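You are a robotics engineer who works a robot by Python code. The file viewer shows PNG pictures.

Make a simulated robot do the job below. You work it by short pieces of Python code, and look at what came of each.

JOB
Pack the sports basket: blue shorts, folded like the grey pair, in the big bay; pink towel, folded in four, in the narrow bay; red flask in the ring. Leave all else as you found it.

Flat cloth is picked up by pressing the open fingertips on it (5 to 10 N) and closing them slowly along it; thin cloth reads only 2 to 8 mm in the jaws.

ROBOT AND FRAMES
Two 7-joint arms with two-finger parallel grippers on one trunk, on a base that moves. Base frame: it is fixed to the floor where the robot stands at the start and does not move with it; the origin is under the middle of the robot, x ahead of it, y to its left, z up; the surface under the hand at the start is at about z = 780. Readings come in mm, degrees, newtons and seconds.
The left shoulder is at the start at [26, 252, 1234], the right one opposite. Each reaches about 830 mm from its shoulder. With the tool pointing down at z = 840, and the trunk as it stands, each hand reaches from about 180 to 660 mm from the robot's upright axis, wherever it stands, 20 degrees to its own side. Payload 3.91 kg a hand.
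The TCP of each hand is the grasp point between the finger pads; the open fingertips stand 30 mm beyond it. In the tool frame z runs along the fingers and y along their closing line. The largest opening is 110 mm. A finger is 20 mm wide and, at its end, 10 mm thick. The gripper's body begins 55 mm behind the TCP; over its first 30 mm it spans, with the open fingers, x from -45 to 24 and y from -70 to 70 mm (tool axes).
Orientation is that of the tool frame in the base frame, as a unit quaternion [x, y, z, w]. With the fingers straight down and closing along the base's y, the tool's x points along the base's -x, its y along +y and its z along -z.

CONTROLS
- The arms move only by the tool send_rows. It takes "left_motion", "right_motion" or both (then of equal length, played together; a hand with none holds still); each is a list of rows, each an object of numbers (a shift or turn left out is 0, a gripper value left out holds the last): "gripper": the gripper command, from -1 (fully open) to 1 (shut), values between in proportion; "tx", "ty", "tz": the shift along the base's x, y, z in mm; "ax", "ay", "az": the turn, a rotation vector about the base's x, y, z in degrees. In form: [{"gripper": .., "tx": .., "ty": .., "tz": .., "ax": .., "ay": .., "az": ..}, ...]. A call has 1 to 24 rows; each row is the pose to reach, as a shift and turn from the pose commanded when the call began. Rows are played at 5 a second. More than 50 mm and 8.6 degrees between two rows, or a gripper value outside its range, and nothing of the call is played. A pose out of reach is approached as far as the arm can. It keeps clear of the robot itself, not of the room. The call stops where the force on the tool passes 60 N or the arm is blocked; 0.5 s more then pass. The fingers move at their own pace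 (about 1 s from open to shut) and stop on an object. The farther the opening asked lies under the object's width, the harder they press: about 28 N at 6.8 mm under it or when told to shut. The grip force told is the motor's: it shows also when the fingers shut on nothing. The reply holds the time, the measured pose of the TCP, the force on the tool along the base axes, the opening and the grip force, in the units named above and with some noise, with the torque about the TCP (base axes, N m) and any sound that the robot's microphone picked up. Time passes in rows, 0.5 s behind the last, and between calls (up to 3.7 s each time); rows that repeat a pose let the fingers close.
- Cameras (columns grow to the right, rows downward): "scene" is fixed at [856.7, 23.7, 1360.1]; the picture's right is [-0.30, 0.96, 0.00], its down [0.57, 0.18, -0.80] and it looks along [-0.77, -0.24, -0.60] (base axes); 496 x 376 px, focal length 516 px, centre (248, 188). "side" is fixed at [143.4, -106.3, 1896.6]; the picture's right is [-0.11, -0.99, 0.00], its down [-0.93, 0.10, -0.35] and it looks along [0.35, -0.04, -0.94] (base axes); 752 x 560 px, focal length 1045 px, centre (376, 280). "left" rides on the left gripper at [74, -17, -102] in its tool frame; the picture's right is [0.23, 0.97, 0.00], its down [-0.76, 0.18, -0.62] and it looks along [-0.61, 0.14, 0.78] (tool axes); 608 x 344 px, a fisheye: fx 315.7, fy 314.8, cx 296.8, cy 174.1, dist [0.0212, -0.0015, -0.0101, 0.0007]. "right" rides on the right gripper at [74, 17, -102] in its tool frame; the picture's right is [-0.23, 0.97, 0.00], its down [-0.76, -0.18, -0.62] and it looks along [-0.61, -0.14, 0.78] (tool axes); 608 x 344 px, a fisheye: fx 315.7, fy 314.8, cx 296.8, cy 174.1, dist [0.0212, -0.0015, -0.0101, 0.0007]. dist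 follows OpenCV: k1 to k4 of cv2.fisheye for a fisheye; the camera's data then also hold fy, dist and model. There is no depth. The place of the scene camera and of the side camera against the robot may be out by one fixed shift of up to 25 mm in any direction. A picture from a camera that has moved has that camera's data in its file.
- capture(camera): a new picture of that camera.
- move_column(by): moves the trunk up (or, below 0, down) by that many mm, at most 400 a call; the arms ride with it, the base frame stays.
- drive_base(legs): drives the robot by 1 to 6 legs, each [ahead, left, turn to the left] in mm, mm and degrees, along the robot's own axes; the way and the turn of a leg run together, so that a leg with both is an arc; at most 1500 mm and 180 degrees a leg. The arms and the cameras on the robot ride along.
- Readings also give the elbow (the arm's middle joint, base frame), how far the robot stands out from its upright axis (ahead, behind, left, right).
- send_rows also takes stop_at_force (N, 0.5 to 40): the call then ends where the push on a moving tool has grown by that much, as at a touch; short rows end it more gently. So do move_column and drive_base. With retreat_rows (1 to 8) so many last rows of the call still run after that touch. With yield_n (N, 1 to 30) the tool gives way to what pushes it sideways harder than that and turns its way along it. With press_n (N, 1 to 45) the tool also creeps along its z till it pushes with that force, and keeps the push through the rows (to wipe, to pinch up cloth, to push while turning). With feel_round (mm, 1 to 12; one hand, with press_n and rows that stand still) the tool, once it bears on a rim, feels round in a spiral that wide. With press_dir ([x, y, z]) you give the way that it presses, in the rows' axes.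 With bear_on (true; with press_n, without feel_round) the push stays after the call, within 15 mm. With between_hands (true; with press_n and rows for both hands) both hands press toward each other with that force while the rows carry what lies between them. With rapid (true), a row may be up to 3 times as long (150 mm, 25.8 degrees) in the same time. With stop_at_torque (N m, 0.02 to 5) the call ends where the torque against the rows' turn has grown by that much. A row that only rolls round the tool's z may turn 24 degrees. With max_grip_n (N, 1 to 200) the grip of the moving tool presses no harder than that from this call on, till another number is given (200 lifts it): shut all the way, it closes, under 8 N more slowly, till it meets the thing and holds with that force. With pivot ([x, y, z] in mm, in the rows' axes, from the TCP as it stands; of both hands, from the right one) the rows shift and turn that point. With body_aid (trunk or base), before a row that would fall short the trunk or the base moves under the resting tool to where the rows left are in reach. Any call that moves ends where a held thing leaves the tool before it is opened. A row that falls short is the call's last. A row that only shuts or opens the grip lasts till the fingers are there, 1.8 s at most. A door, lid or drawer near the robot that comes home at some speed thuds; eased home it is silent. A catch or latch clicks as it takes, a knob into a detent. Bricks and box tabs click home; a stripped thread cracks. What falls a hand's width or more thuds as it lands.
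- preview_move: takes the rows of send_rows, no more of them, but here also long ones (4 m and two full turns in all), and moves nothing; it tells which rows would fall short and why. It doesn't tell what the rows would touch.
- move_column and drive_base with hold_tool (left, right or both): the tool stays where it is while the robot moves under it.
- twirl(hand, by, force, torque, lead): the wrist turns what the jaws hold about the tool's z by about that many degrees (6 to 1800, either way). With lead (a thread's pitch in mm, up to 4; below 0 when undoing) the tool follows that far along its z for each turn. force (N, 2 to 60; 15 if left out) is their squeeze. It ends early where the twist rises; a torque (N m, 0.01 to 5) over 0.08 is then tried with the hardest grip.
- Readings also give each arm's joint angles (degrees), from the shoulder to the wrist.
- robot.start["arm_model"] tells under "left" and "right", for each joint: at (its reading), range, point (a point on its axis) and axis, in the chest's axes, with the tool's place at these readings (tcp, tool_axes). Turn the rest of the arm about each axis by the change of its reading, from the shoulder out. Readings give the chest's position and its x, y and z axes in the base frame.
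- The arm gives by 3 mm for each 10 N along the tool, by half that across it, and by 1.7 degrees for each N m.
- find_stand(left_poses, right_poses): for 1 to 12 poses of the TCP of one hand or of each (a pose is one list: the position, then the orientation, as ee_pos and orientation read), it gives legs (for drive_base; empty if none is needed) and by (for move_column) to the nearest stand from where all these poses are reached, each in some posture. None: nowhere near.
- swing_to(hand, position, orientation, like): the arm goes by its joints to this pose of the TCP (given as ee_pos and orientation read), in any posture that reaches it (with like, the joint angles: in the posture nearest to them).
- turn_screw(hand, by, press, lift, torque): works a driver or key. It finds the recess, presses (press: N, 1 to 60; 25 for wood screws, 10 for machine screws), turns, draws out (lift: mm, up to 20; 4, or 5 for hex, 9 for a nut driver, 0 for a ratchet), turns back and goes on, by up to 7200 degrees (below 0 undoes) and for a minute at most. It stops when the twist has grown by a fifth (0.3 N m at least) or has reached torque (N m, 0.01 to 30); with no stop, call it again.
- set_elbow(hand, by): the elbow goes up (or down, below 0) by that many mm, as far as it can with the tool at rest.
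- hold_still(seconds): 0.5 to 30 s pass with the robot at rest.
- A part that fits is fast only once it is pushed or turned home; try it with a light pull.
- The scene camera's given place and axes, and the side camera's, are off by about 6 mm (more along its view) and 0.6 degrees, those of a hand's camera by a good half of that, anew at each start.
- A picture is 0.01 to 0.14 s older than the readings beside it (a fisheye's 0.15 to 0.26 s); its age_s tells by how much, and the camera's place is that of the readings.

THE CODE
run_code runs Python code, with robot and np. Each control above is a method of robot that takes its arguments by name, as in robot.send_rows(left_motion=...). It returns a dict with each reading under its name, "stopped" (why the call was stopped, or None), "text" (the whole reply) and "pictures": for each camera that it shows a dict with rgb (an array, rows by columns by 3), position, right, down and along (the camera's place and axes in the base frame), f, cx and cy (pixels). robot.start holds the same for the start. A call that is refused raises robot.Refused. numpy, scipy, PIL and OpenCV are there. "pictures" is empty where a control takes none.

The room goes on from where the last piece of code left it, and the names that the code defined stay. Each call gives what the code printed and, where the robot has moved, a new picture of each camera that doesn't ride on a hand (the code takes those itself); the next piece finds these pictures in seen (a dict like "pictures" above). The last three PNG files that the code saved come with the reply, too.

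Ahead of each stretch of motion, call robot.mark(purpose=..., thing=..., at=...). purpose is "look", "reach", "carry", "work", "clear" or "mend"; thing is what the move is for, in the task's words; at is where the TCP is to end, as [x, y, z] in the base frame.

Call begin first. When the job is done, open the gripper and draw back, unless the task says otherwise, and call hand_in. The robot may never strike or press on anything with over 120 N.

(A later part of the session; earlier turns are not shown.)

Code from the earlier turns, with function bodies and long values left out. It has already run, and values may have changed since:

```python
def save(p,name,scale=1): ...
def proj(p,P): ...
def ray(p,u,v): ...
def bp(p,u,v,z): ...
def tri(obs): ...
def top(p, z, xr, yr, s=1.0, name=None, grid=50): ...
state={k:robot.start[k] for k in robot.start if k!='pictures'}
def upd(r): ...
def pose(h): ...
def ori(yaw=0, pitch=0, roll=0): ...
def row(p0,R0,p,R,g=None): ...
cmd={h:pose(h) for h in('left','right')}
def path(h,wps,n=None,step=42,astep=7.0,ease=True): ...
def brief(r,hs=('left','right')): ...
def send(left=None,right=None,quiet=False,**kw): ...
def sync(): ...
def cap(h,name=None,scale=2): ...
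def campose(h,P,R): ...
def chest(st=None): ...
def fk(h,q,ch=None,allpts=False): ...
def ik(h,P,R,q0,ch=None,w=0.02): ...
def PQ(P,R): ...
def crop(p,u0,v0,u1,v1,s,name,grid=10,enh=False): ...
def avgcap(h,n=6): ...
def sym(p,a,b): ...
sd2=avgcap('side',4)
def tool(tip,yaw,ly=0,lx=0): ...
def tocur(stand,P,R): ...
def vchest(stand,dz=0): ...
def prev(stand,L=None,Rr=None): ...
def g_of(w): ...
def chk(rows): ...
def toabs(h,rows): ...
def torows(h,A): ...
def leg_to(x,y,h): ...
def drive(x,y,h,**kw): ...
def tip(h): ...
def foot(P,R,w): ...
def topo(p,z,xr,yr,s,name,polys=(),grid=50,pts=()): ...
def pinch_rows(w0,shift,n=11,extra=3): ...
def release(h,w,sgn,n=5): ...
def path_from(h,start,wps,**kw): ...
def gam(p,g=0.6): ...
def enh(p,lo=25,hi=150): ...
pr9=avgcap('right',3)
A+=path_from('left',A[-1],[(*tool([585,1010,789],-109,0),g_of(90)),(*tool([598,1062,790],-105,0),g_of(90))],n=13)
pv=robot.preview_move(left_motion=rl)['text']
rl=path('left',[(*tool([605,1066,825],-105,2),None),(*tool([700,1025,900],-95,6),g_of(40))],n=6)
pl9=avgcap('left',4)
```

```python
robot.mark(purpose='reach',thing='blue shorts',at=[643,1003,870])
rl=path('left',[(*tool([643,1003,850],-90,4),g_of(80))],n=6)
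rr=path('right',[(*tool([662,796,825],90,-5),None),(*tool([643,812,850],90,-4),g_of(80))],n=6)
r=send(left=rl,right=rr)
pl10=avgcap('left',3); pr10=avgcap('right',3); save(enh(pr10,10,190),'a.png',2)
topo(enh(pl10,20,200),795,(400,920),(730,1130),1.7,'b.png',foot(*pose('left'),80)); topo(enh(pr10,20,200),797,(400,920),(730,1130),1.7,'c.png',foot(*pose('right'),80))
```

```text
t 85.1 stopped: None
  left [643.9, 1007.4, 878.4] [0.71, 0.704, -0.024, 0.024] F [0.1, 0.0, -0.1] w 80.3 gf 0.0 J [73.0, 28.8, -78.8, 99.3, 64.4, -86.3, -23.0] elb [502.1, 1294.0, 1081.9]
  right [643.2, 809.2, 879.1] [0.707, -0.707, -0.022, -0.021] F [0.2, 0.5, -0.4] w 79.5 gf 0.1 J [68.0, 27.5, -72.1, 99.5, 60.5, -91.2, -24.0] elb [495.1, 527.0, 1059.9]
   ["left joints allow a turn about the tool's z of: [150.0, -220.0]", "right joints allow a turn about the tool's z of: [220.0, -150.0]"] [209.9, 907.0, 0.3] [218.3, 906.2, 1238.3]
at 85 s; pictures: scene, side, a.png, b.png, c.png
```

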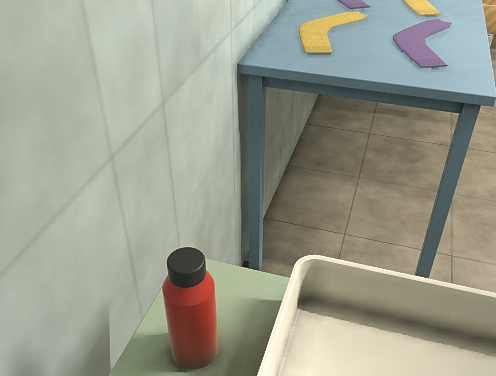

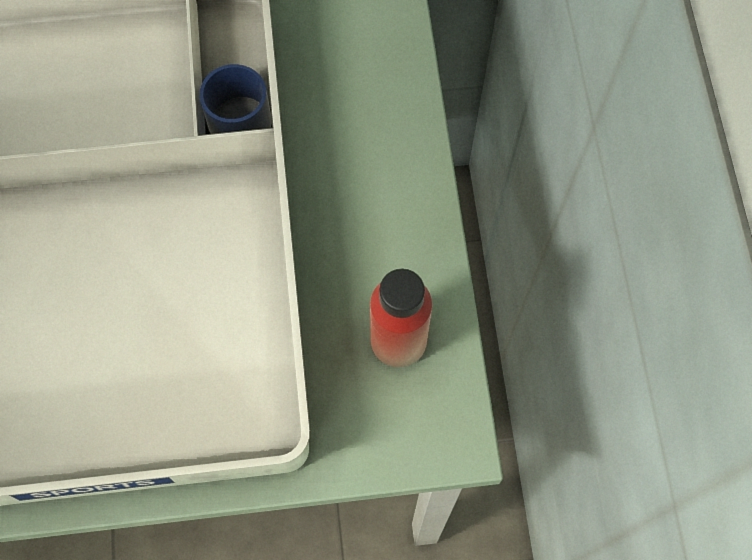

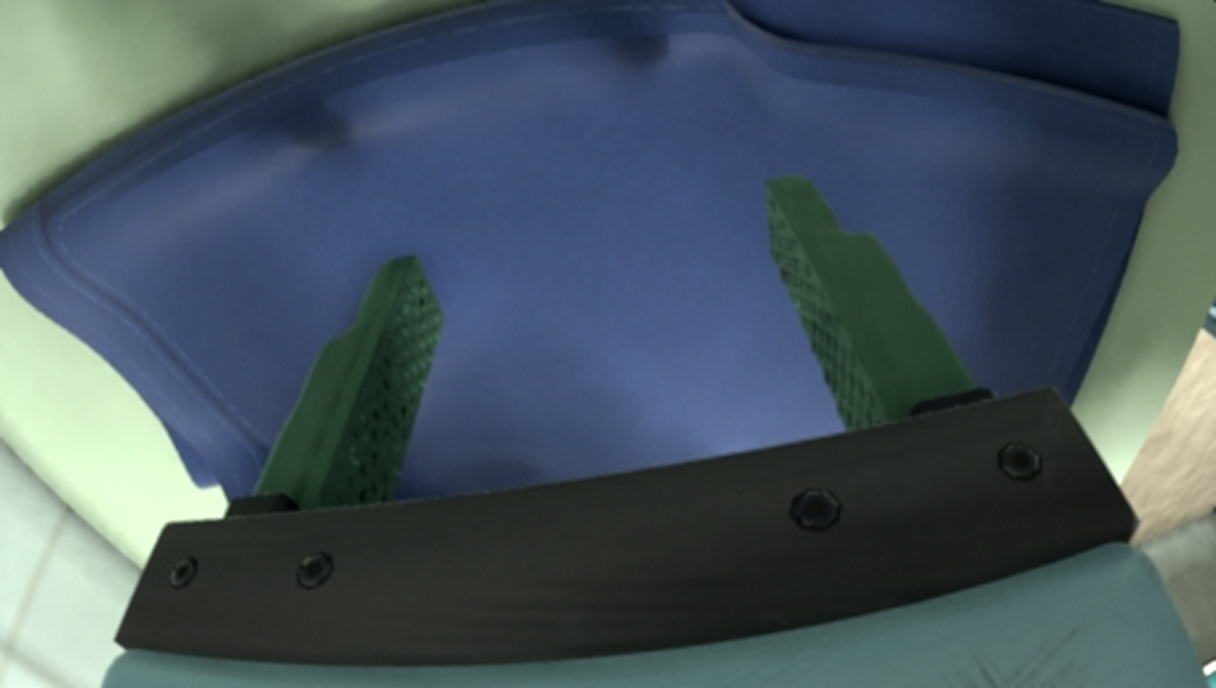

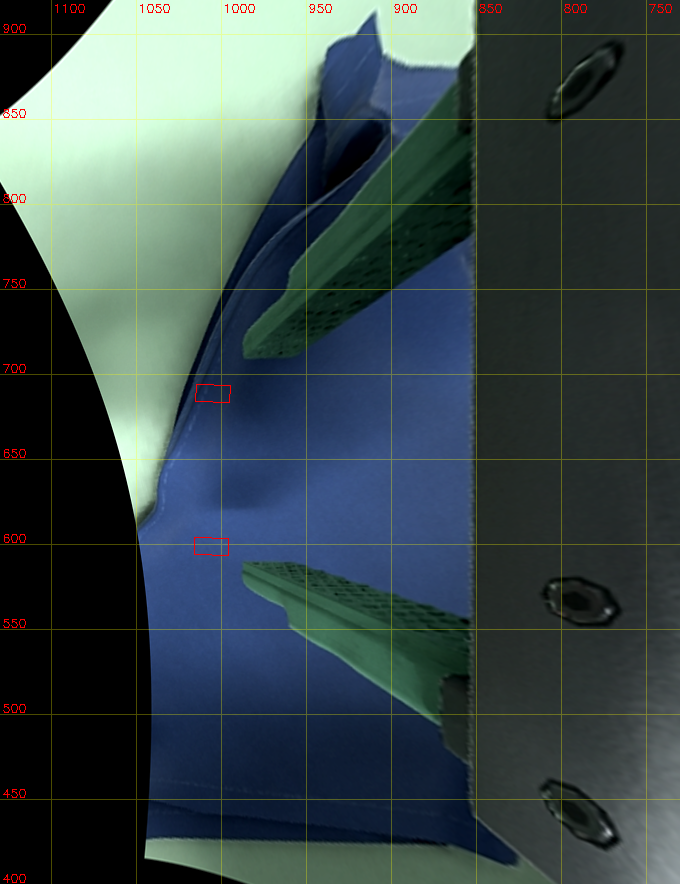

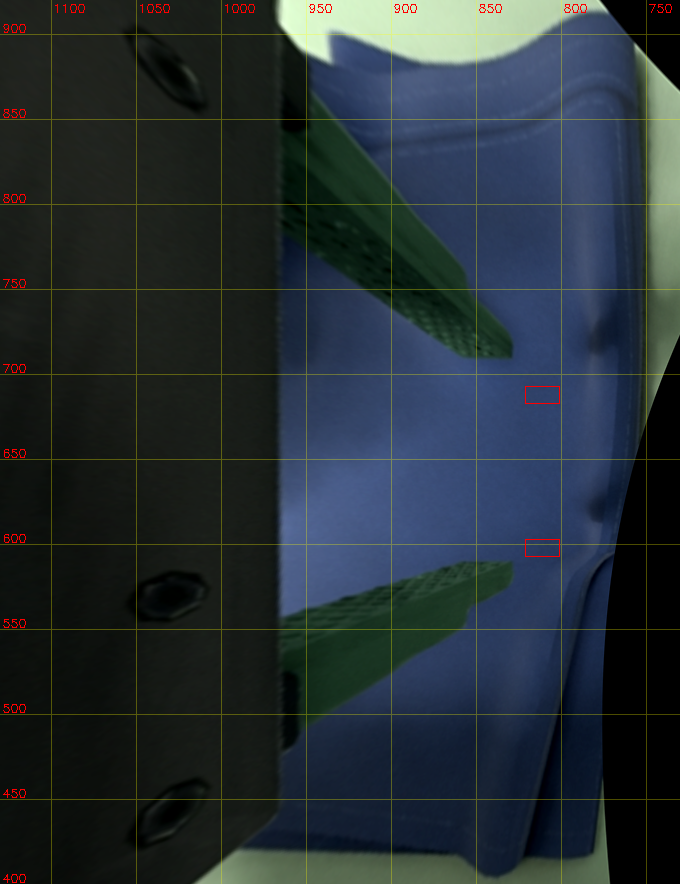

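```python
robot.mark(purpose='reach',thing='blue shorts',at=[644,997,817])
rl=path('left',[(*tool([644,992,801],-90,3),None)],n=4); rr=path('right',[(*tool([644,810,803],90,-3),None)],n=4)
r=send(left=rl,right=rr,quiet=True)
dn=[dict(tz=-4)]+[dict(tz=-6)]*6
cl=[dict(tz=-6,gripper=g_of(80*(1-i/13))) for i in range(1,14)]+[dict(tz=-6,gripper=1)]*3
r=send(left=dn+cl,right=dn+cl,press_n=8,press_dir=[0,0,-1]); print(tip('left'),tip('right'))
save(enh(cap('left'),10,190),'a.png',2); save(enh(cap('right'),10,190),'b.png',2)
```

```text
t 91.6 stopped: None
  left [643.9, 994.3, 816.5] [0.711, 0.703, -0.017, 0.018] F [-2.4, -1.0, 8.6] w 11.1 gf 27.7 J [68.6, 24.4, -81.6, 90.8, 59.2, -81.1, -25.2] elb [496.1, 1270.0, 1054.9]
  right [644.4, 808.2, 818.4] [0.708, -0.706, -0.016, -0.019] F [-0.4, 1.5, 7.7] w 9.2 gf 28.3 J [63.8, 25.6, -74.9, 92.4, 55.6, -84.9, -27.3] elb [483.9, 538.0, 1038.9]
   ["left joints allow a turn about the tool's z of: [150.0, -240.0]", "right joints allow a turn about the tool's z of: [240.0, -150.0]"] [209.9, 907.0, 0.3] [216.8, 906.2, 1238.4]
[643.93400834 992.81556916 786.53676739] [644.52512034 809.68440944 788.43700827]
at 92 s; pictures: scene, side, a.png, b.png
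```

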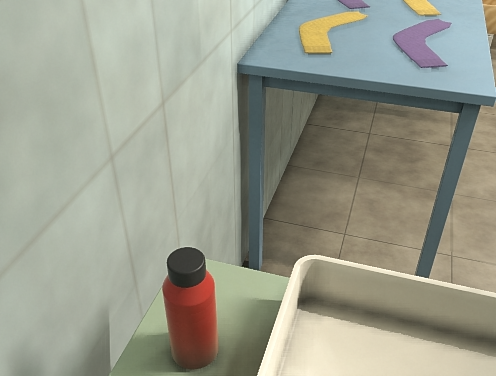

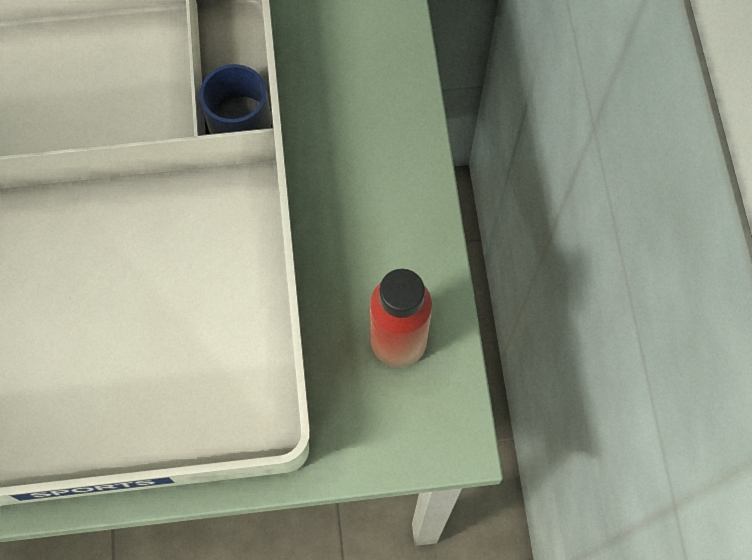

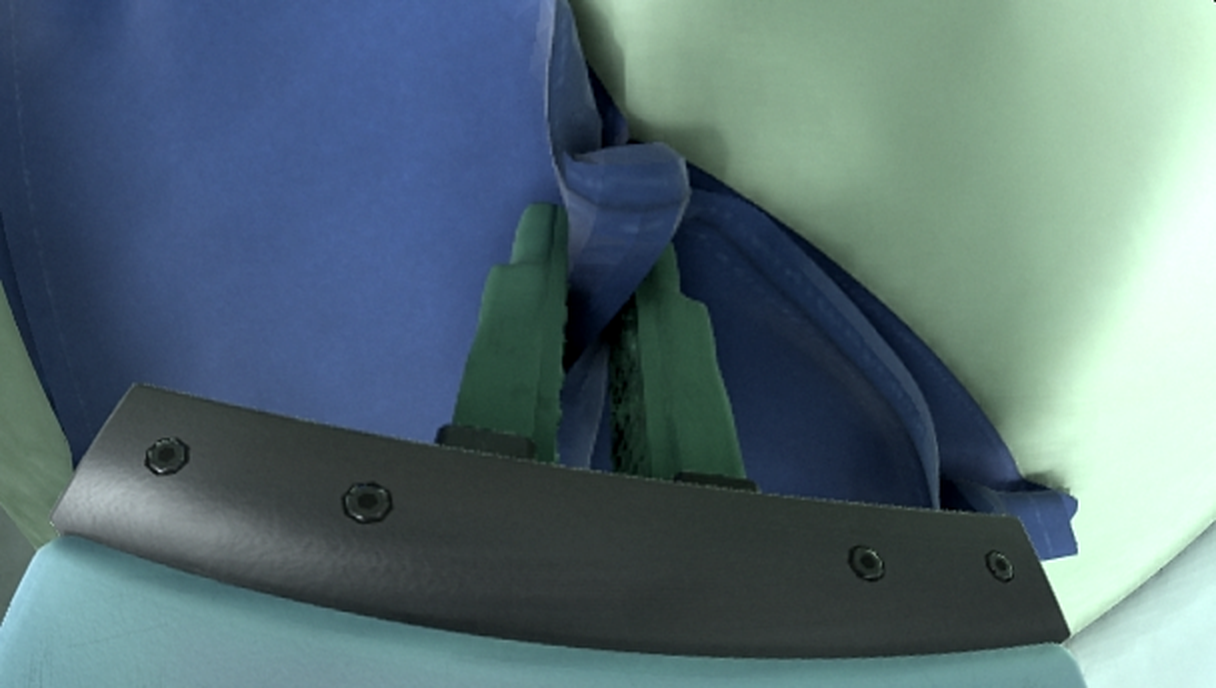

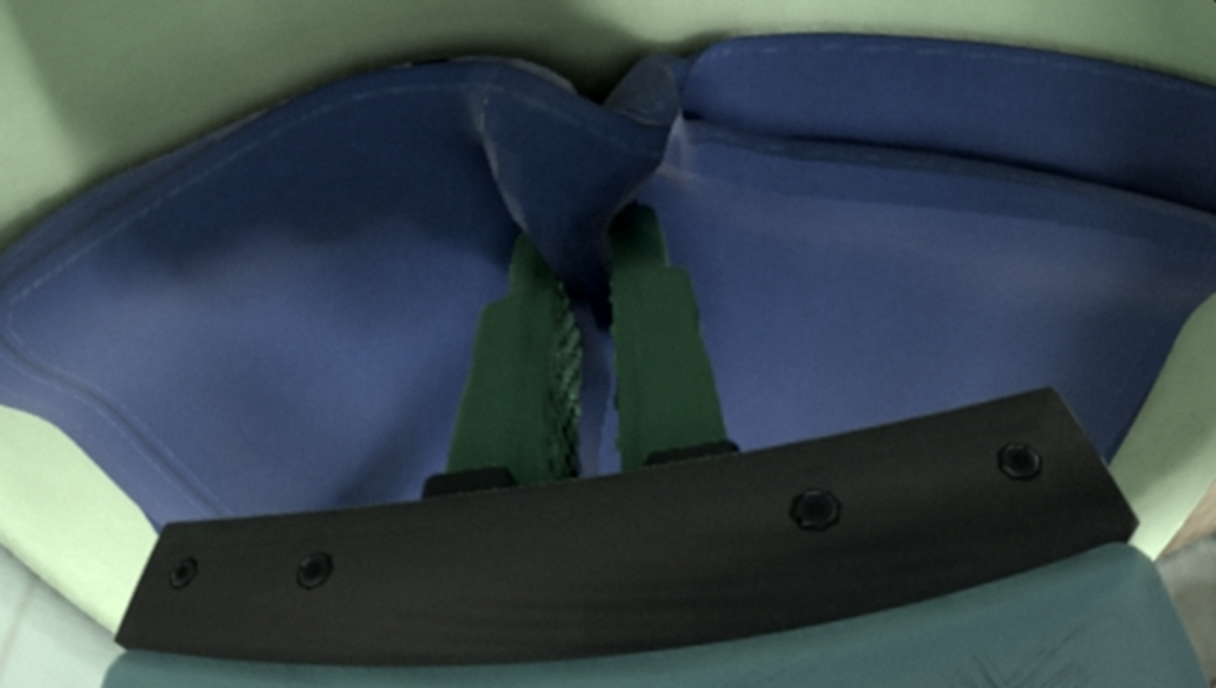

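```python
rl=path('left',[(*tool([644,993,900],-90,3),1),(*tool([640,993,1125],-90,3,-8),1)],n=16)
rr=path('right',[(*tool([644,809,900],90,-3),1),(*tool([640,809,1125],90,-3,-8),1)],n=16)
pv=robot.preview_move(left_motion=rl,right_motion=rr)['text']; print(pv,chk(rl),chk(rr))
if 'every row' in pv:
    robot.mark(purpose='carry',thing='blue shorts',at=[636,994,1155])
    r=send(left=rl,right=rr); print(tip('left'),tip('right'))
    pl11=cap('left'); pr11=cap('right')
    save(enh(pl11,10,190),'a.png',2); save(enh(pr11,10,190),'b.png',2)
```

```text
every row is in reach (16, np.float64(23.3), np.float64(0.8)) (16, np.float64(23.2), np.float64(0.8))
t 96.0 stopped: None
  left [636.8, 995.9, 1151.7] [0.707, 0.704, 0.03, 0.066] F [0.1, -1.6, -1.5] w 8.5 gf 23.9 J [106.8, 28.8, -74.7, 109.7, 90.8, -100.8, -9.8] elb [541.1, 1294.1, 1256.9]
  right [635.7, 807.7, 1150.2] [0.706, -0.705, 0.028, -0.062] F [0.1, 1.7, -1.0] w 9.2 gf 28.1 J [107.0, 30.9, -75.2, 110.9, 91.7, -100.5, -10.0] elb [538.9, 509.1, 1258.1]
   ["left joints allow a turn about the tool's z of: [160.0, -180.0]", "right joints allow a turn about the tool's z of: [180.0, -160.0]"] [209.9, 907.0, 0.3] [218.3, 906.1, 1238.2]
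[ 640.85751453  994.36858415 1122.01513279] [ 639.50834106  809.14179168 1120.47765529]
at 97 s; pictures: scene, side, a.png, b.png
```

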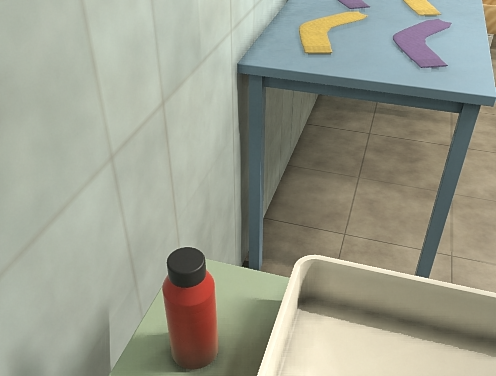

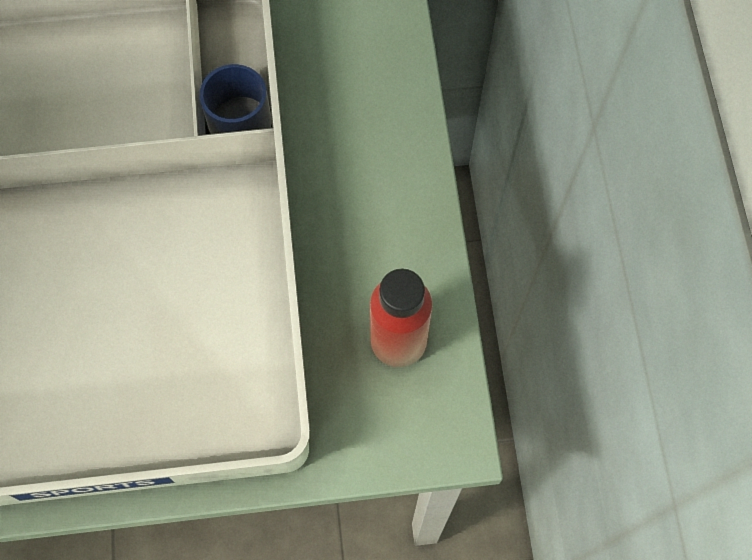

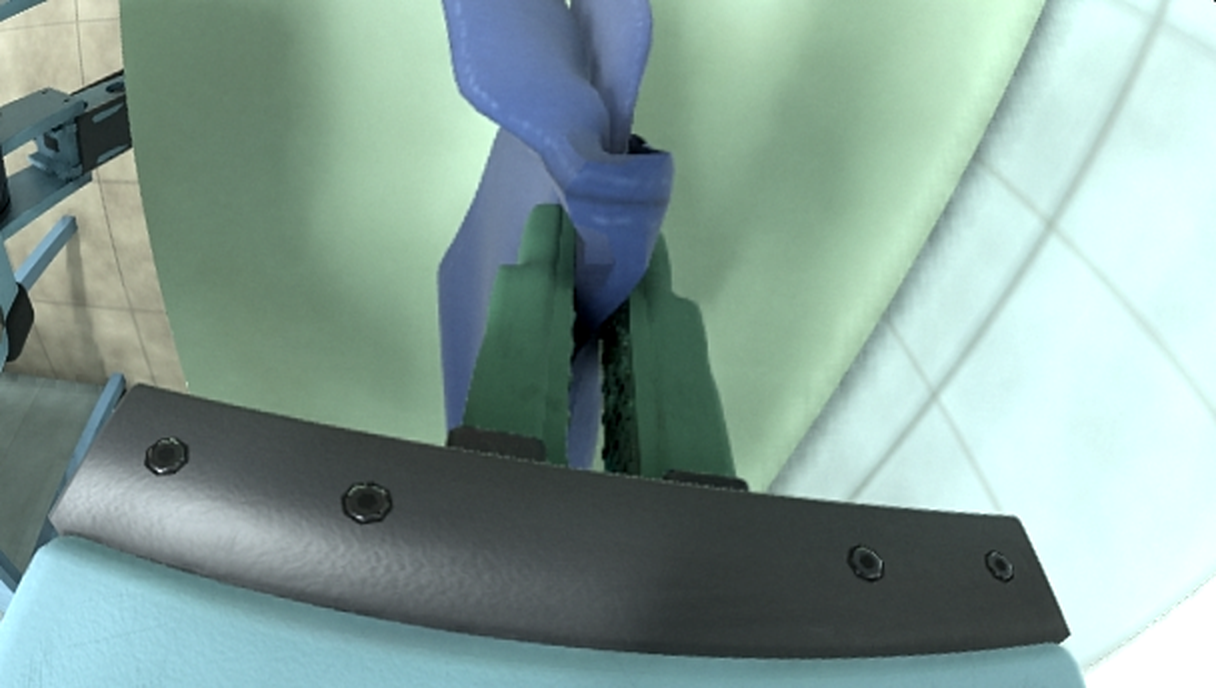

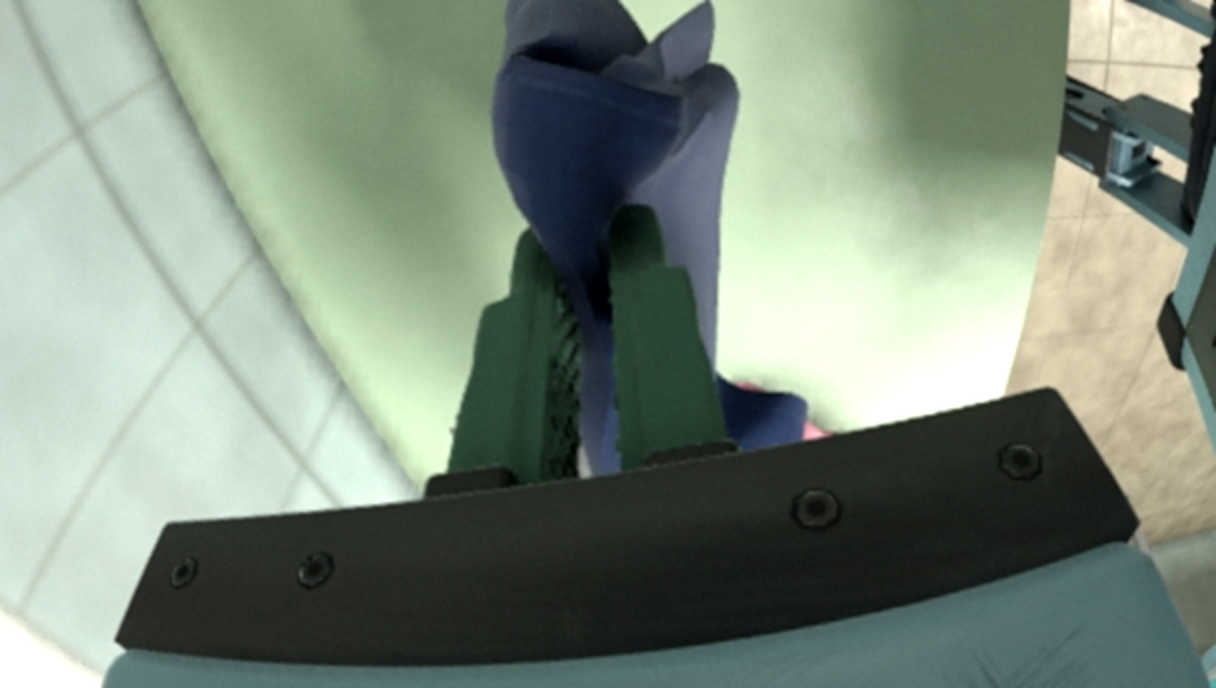

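```python
robot.mark(purpose='carry',thing='blue shorts',at=[566,252,1152])
r=drive(140,165,0.3); print(tip('left'),tip('right'))
```

```text
leg [ -73.8 -741.6    0. ]
t 104.6 stopped: None
  left [566.2, 249.9, 1151.1] [0.707, 0.703, 0.031, 0.065] F [0.1, -2.1, -1.4] w 8.5 gf 24.2 J [106.7, 28.8, -74.6, 109.8, 90.8, -100.8, -9.7] elb [471.1, 550.0, 1257.0]
  right [565.5, 61.1, 1149.6] [0.706, -0.705, 0.028, -0.062] F [0.3, 2.1, -0.7] w 9.2 gf 27.6 J [107.0, 31.0, -75.2, 110.9, 91.7, -100.4, -10.1] elb [468.2, -236.0, 1258.2]
   [] [142.2, 159.6, 0.1] [148.4, 160.6, 1238.1]
[ 570.2597892   248.44918318 1121.41139541] [ 569.30834106   62.54179168 1119.87765529]
at 105 s; pictures: scene, side
```

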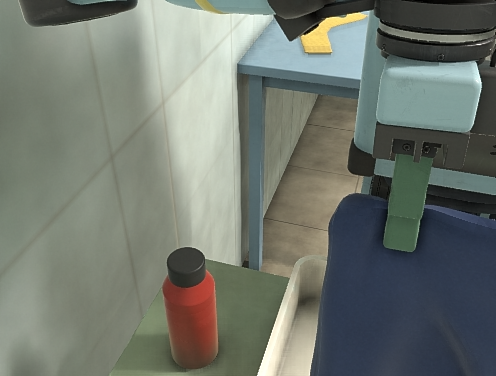

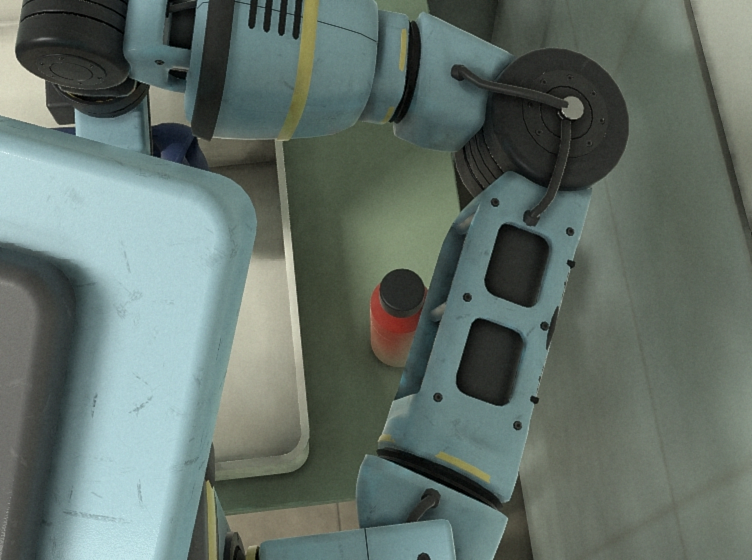

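```python
def segd(a,b,c):
    a,b,c=map(np.asarray,(a,b,c)); t=np.clip((c-a)@(b-a)/((b-a)@(b-a)),0,1); return np.linalg.norm(a+t*(b-a)-c)
W=[(660,1105,-8),(700,1040,-6),(690,1003,-6),(640,972,-10),(560,903,-15),(500,838,-19),(477,810,-20)]
AL=toabs('left',path('left',[(*tool([x,250,z],-90,3,l),1) for x,z,l in W],n=24))
AR=toabs('right',path('right',[(*tool([x,66,z],90,-3,l),1) for x,z,l in W],n=24))
print(robot.preview_move(left_motion=torows('left',AL),right_motion=torows('right',AR))['text'],chk(torows('left',AL)))
q=state['right_joint angles']
for a in AR[::2]+AR[-1:]:
    q,e,_=ik('right',a[0],a[1],q); _,_,pts=fk('right',q,allpts=True)
    F=[483,-166,950]
    print(np.round(a[0]),e,np.round(pts[3]),round(segd(pts[3],pts[5],F)),round(segd(pts[1],pts[3],F)))
print('wall',bp(sd2,500,400,0),bp(sd2,470,166,0))
```

```text
every row is in reach (24, np.float64(25.4), np.float64(1.5))
[ 575.   62. 1149.] 0.0 [ 470. -234. 1257.] 315 313
[ 621.   64. 1145.] 0.0 [ 476. -220. 1256.] 311 309
[ 658.   64. 1134.] 0.0 [ 482. -206. 1252.] 304 303
[ 688.   64. 1099.] 0.0 [ 487. -192. 1236.] 287 287
[ 695.   64. 1054.] 0.0 [ 487. -189. 1214.] 265 265
[ 672.   64. 1020.] 0.0 [ 480. -205. 1195.] 247 248
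[630.  64. 998.] 0.0 [ 469. -227. 1181.] 232 240
[595.  64. 970.] 0.0 [ 460. -239. 1165.] 212 228
[561.  64. 941.] 0.0 [ 451. -247. 1146.] 190 214
[530.  64. 909.] 0.0 [ 442. -250. 1125.] 167 198
[499.  64. 876.] 0.0 [ 431. -251. 1102.] 146 181
[471.  64. 844.] 0.0 [ 419. -249. 1078.] 130 165
[467.  64. 838.] 0.0 [ 417. -248. 1074.] 128 163
wall [ 591.40990415 -388.51128384    0.        ] [1077.78348877 -402.3736677     0.        ]
at 107 s; pictures: scene, side
```

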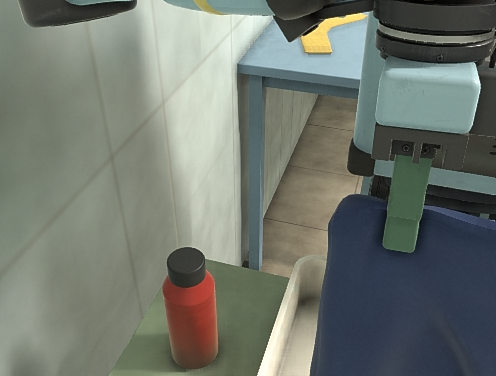

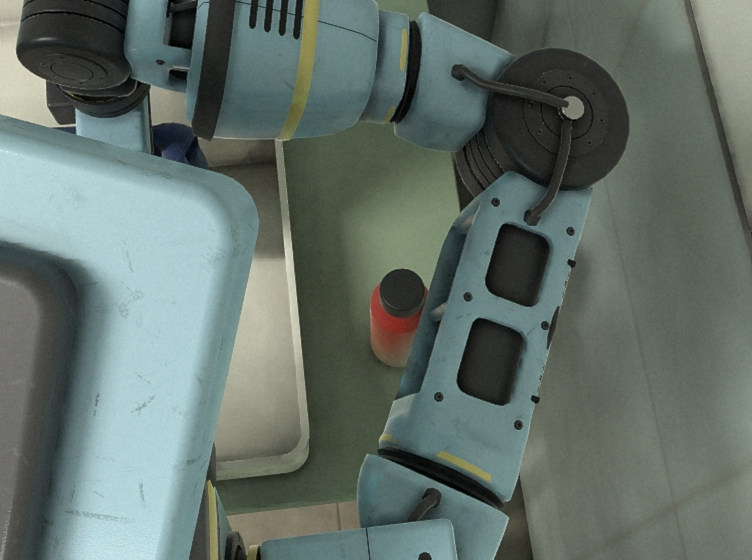

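```python
robot.mark(purpose='carry',thing='blue shorts',at=[467,64,838])
r=send(left=torows('left',AL[:19]),right=torows('right',AR[:19]))
_,_,pts=fk('right',state['right_joint angles'],allpts=True); print(segd(pts[3],pts[5],[483,-166,950]))
pl11=cap('left'); pr11=cap('right')
save(enh(pl11,10,220),'a.png',2); save(enh(pr11,10,220),'b.png',2)
```

```text
t 110.8 stopped: None
  left [528.8, 252.4, 910.0] [0.701, 0.698, 0.082, 0.119] F [0.3, -1.1, -0.5] w 8.1 gf 23.5 J [82.8, 32.4, -93.8, 120.3, 50.5, -83.1, 0.4] elb [443.0, 568.0, 1124.0]
  right [528.6, 65.5, 909.5] [0.701, -0.698, 0.082, -0.12] F [0.2, 1.1, 0.2] w 9.2 gf 27.6 J [82.8, 33.7, -94.0, 121.1, 50.2, -82.7, 0.4] elb [442.0, -248.9, 1125.0]
   ["left joints allow a turn about the tool's z of: [200.0, -240.0]", "right joints allow a turn about the tool's z of: [240.0, -200.0]"] [142.2, 159.8, 0.1] [148.3, 161.8, 1237.6]
167.5632375666489
at 111 s; pictures: scene, side, a.png, b.png
```

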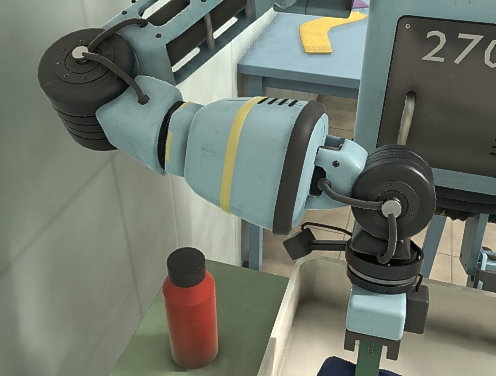

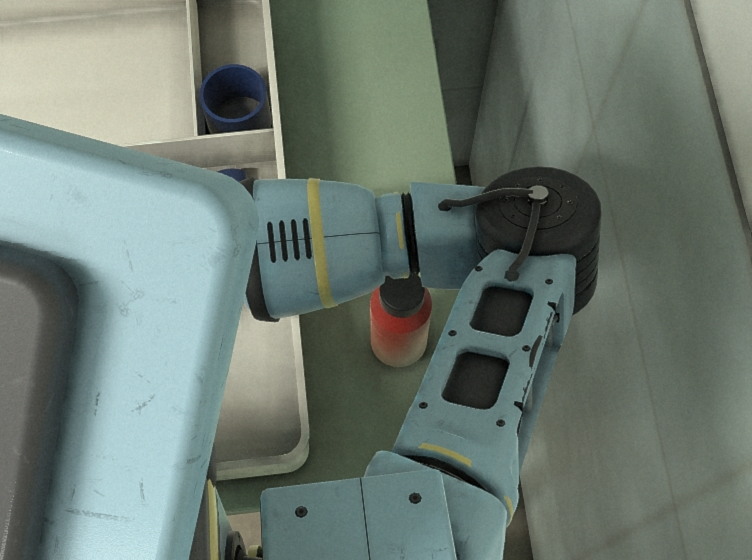

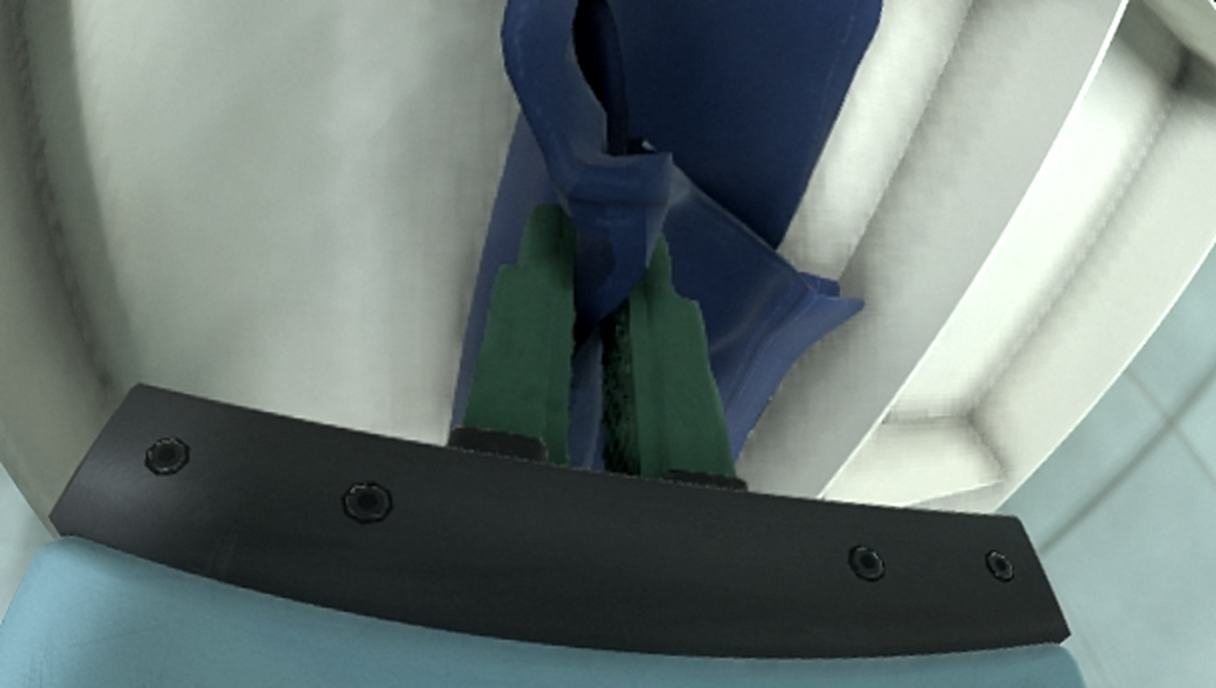

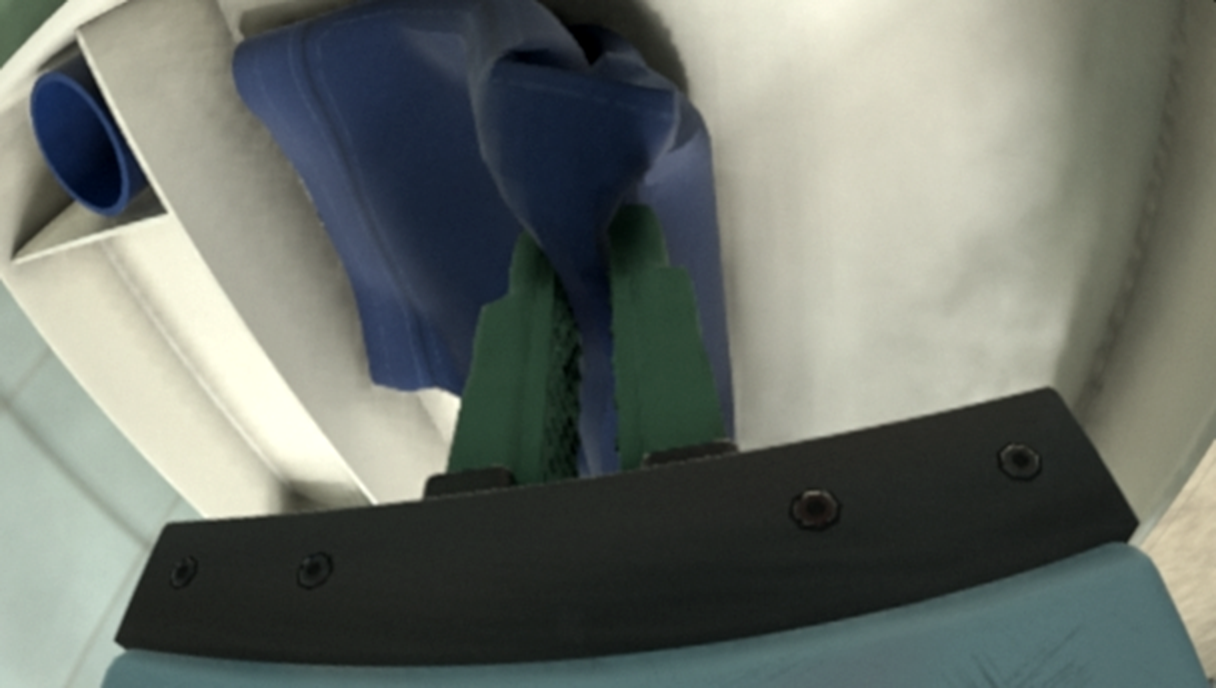

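```python
r=send(left=torows('left',AL[19:]),right=torows('right',AR[19:]))
save(enh(cap('right'),10,220),'c.png',2)
if not r['stopped'] and abs(r['left_force'][2])<5 and abs(r['right_force'][2])<5:
    robot.mark(purpose='clear',thing='blue shorts',at=[520,20,1060])
    BL=[(*cmd['left'],g_of(w)) for w in(20,32,44,52)]; BR=[(*cmd['right'],g_of(w)) for w in(20,32,44,52)]
    BL+=path_from('left',BL[-1],[(*tool([468,250,860],-90,3,-16),g_of(52)),(*tool([540,330,1030],-90,0,-4),g_of(80))],n=10)
    BR+=path_from('right',BR[-1],[(*tool([468,66,860],90,-3,-16),g_of(52)),(*tool([540,20,1030],90,0,-4),g_of(80))],n=10)
    rl=torows('left',BL); rr=torows('right',BR)
    pv=robot.preview_move(left_motion=rl,right_motion=rr)['text']; print(pv,chk(rl),chk(rr))
    if 'every row' in pv:
        r=send(left=rl,right=rr)
        pl12=avgcap('left',3); pr12=avgcap('right',3)
        save(enh(pl12,10,220),'a.png',2); save(enh(pr12,10,220),'b.png',2)
```

```text
t 113.1 stopped: None
  left [467.1, 252.3, 838.6] [0.698, 0.694, 0.103, 0.142] F [0.1, -0.8, -0.2] w 8.1 gf 23.5 J [72.5, 32.0, -102.0, 124.1, 31.3, -82.7, 9.5] elb [417.0, 566.1, 1073.2]
  right [466.0, 65.6, 838.6] [0.7, -0.693, 0.103, -0.142] F [0.7, 0.8, 1.2] w 9.2 gf 27.4 J [73.2, 33.2, -102.9, 125.0, 31.2, -82.1, 10.0] elb [418.0, -247.1, 1076.9]
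   ["left joints allow a turn about the tool's z of: [220.0, -230.0]", "right joints allow a turn about the tool's z of: [230.0, -220.0]"] [142.2, 159.8, 0.1] [148.0, 161.8, 1237.9]
every row is in reach (14, np.float64(33.8), np.float64(2.2)) (14, np.float64(31.5), np.float64(2.1))
t 121.8 stopped: None
  left [538.3, 331.5, 1060.5] [0.707, 0.706, 0.026, 0.026] F [0.0, -0.4, -0.1] w 80.3 gf 0.2 J [97.1, 43.3, -78.8, 121.2, 85.0, -97.1, -13.5] elb [428.0, 620.9, 1206.9]
  right [537.4, 20.9, 1060.6] [0.707, -0.706, 0.022, -0.025] F [-0.2, -0.1, 0.1] w 80.3 gf 0.0 J [96.9, 38.8, -78.7, 119.8, 84.9, -97.9, -10.1] elb [446.1, -275.1, 1204.1]
   ["left joints allow a turn about the tool's z of: [150.0, -180.0]", "right joints allow a turn about the tool's z of: [180.0, -160.0]"] [142.2, 159.8, 0.1] [148.3, 161.7, 1237.2]
at 122 s; pictures: scene, side, c.png, a.png, b.png
```

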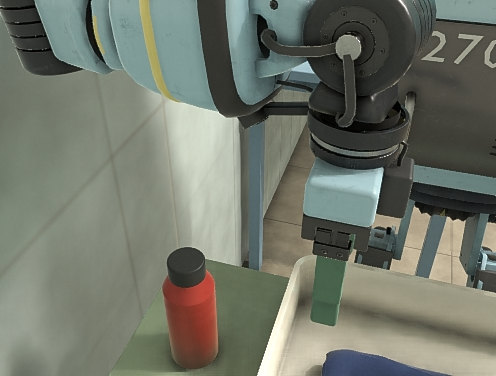

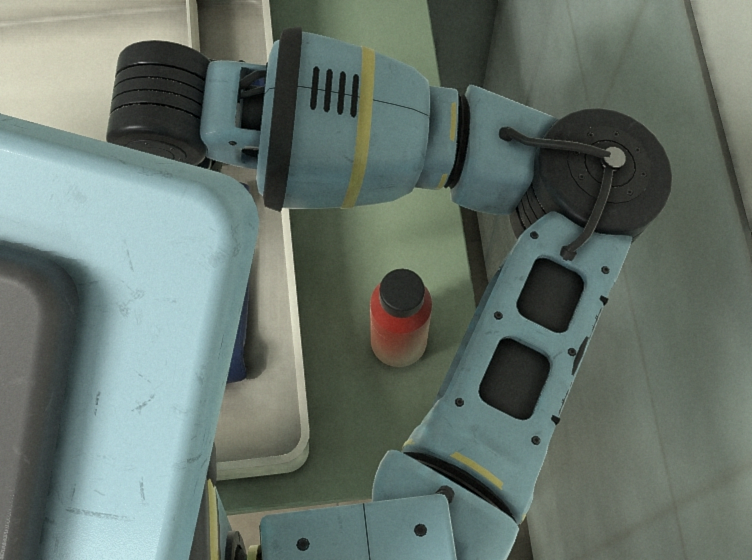

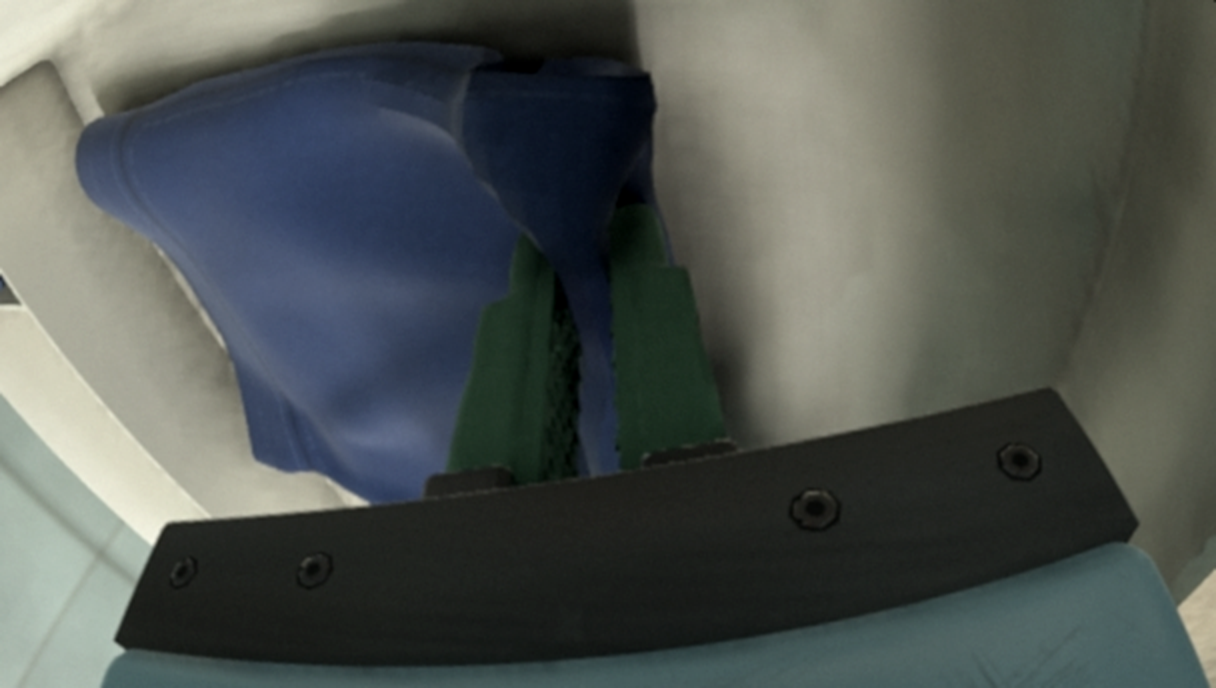

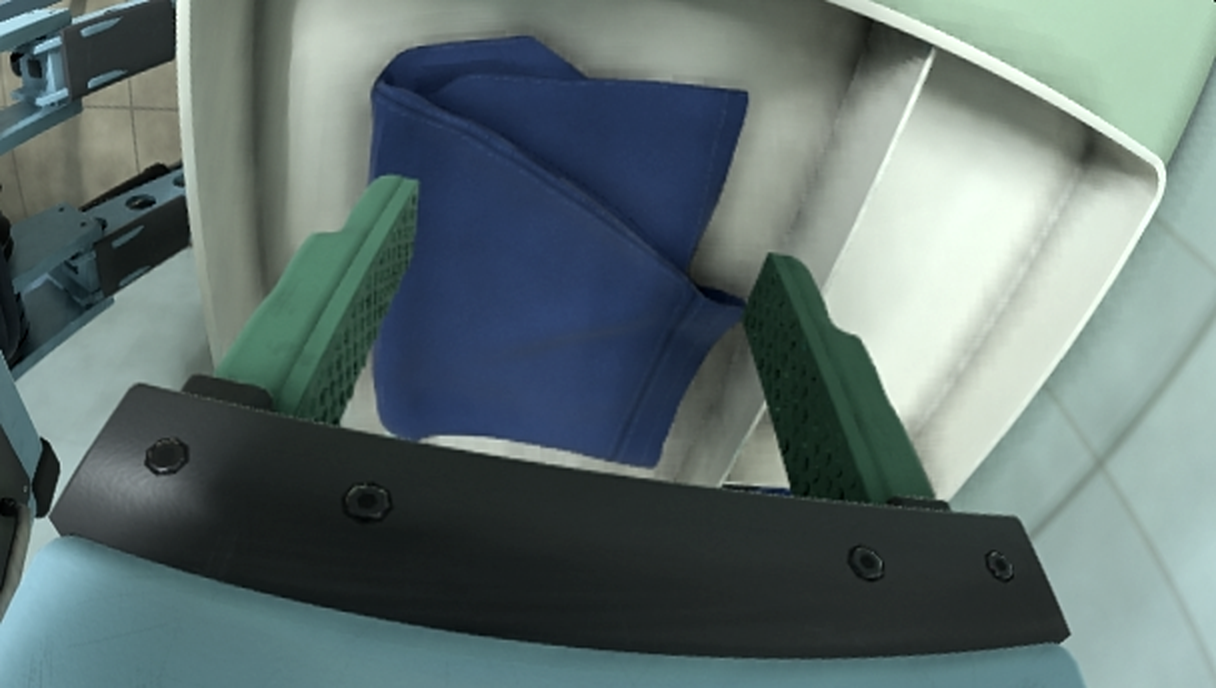

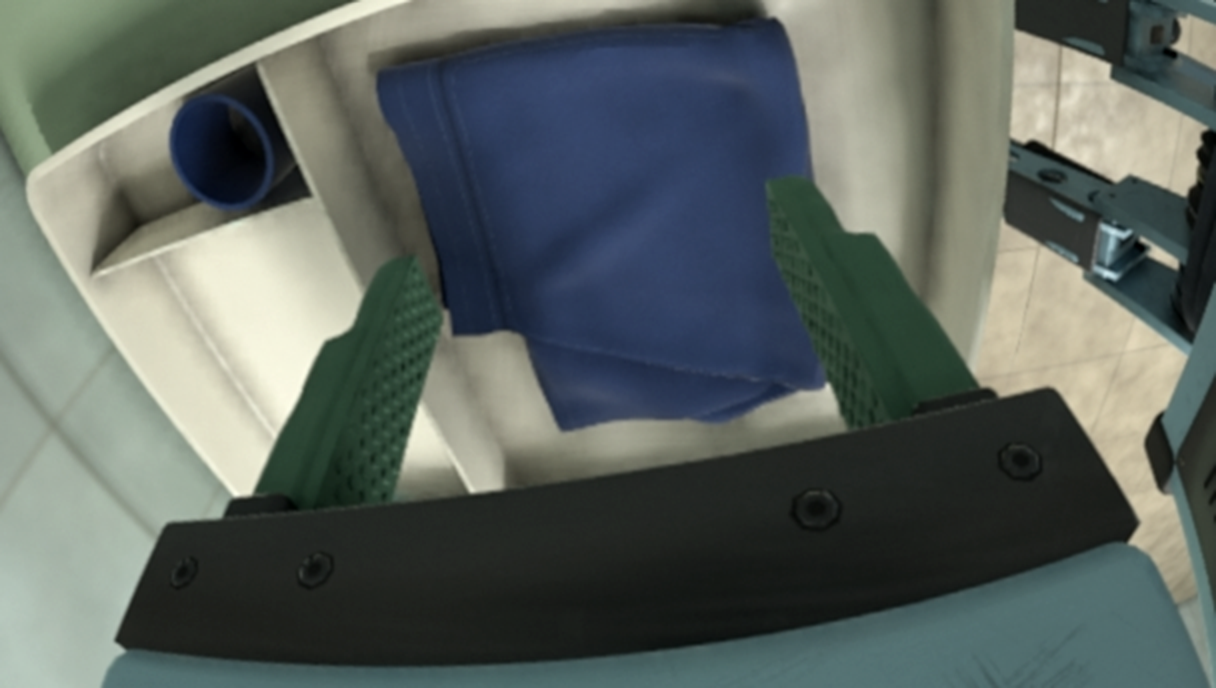

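```python
topo(enh(pl12,10,220),795,(330,960),(-80,440),1.6,'a.png'); topo(enh(pr12,10,220),805,(330,960),(-80,440),1.6,'b.png')
crop(enh(pl12,20,140),170,5,390,240,4,'c.png')
print('waist outer',tri([(pl12,372,152),(pr12,227,167)]))
print('waist seam',tri([(pl12,329,233),(pr12,189,35)]))
print('fold seam end',tri([(pl12,195,215),(pr12,389,10)]))
print('fold outer end',tri([(pl12,186,45),(pr12,411,192)]))
print('hem corner',tri([(pl12,374,46),(pr12,281,215)]))
```

```text
waist outer (array([696.82205729, 190.39048904, 814.62572779]), [[-0.6, -0.2], [-0.6, 0.3]])
waist seam (array([688.93130341,  -1.19650266, 799.34216757]), [[-3.2, -1.3], [-4.8, 2.1]])
fold seam end (array([455.29998976,  17.16359007, 811.54737771]), [[-2.8, 0.1], [-4.2, 0.5]])
fold outer end (array([435.75376235, 291.59552254, 807.89944777]), [[-1.2, -0.0], [-0.8, 0.0]])
hem corner (array([655.53046271, 328.28325004, 787.59493246]), [[-1.4, -0.4], [-0.9, 0.4]])
at 122 s; pictures: a.png, b.png, c.png
```

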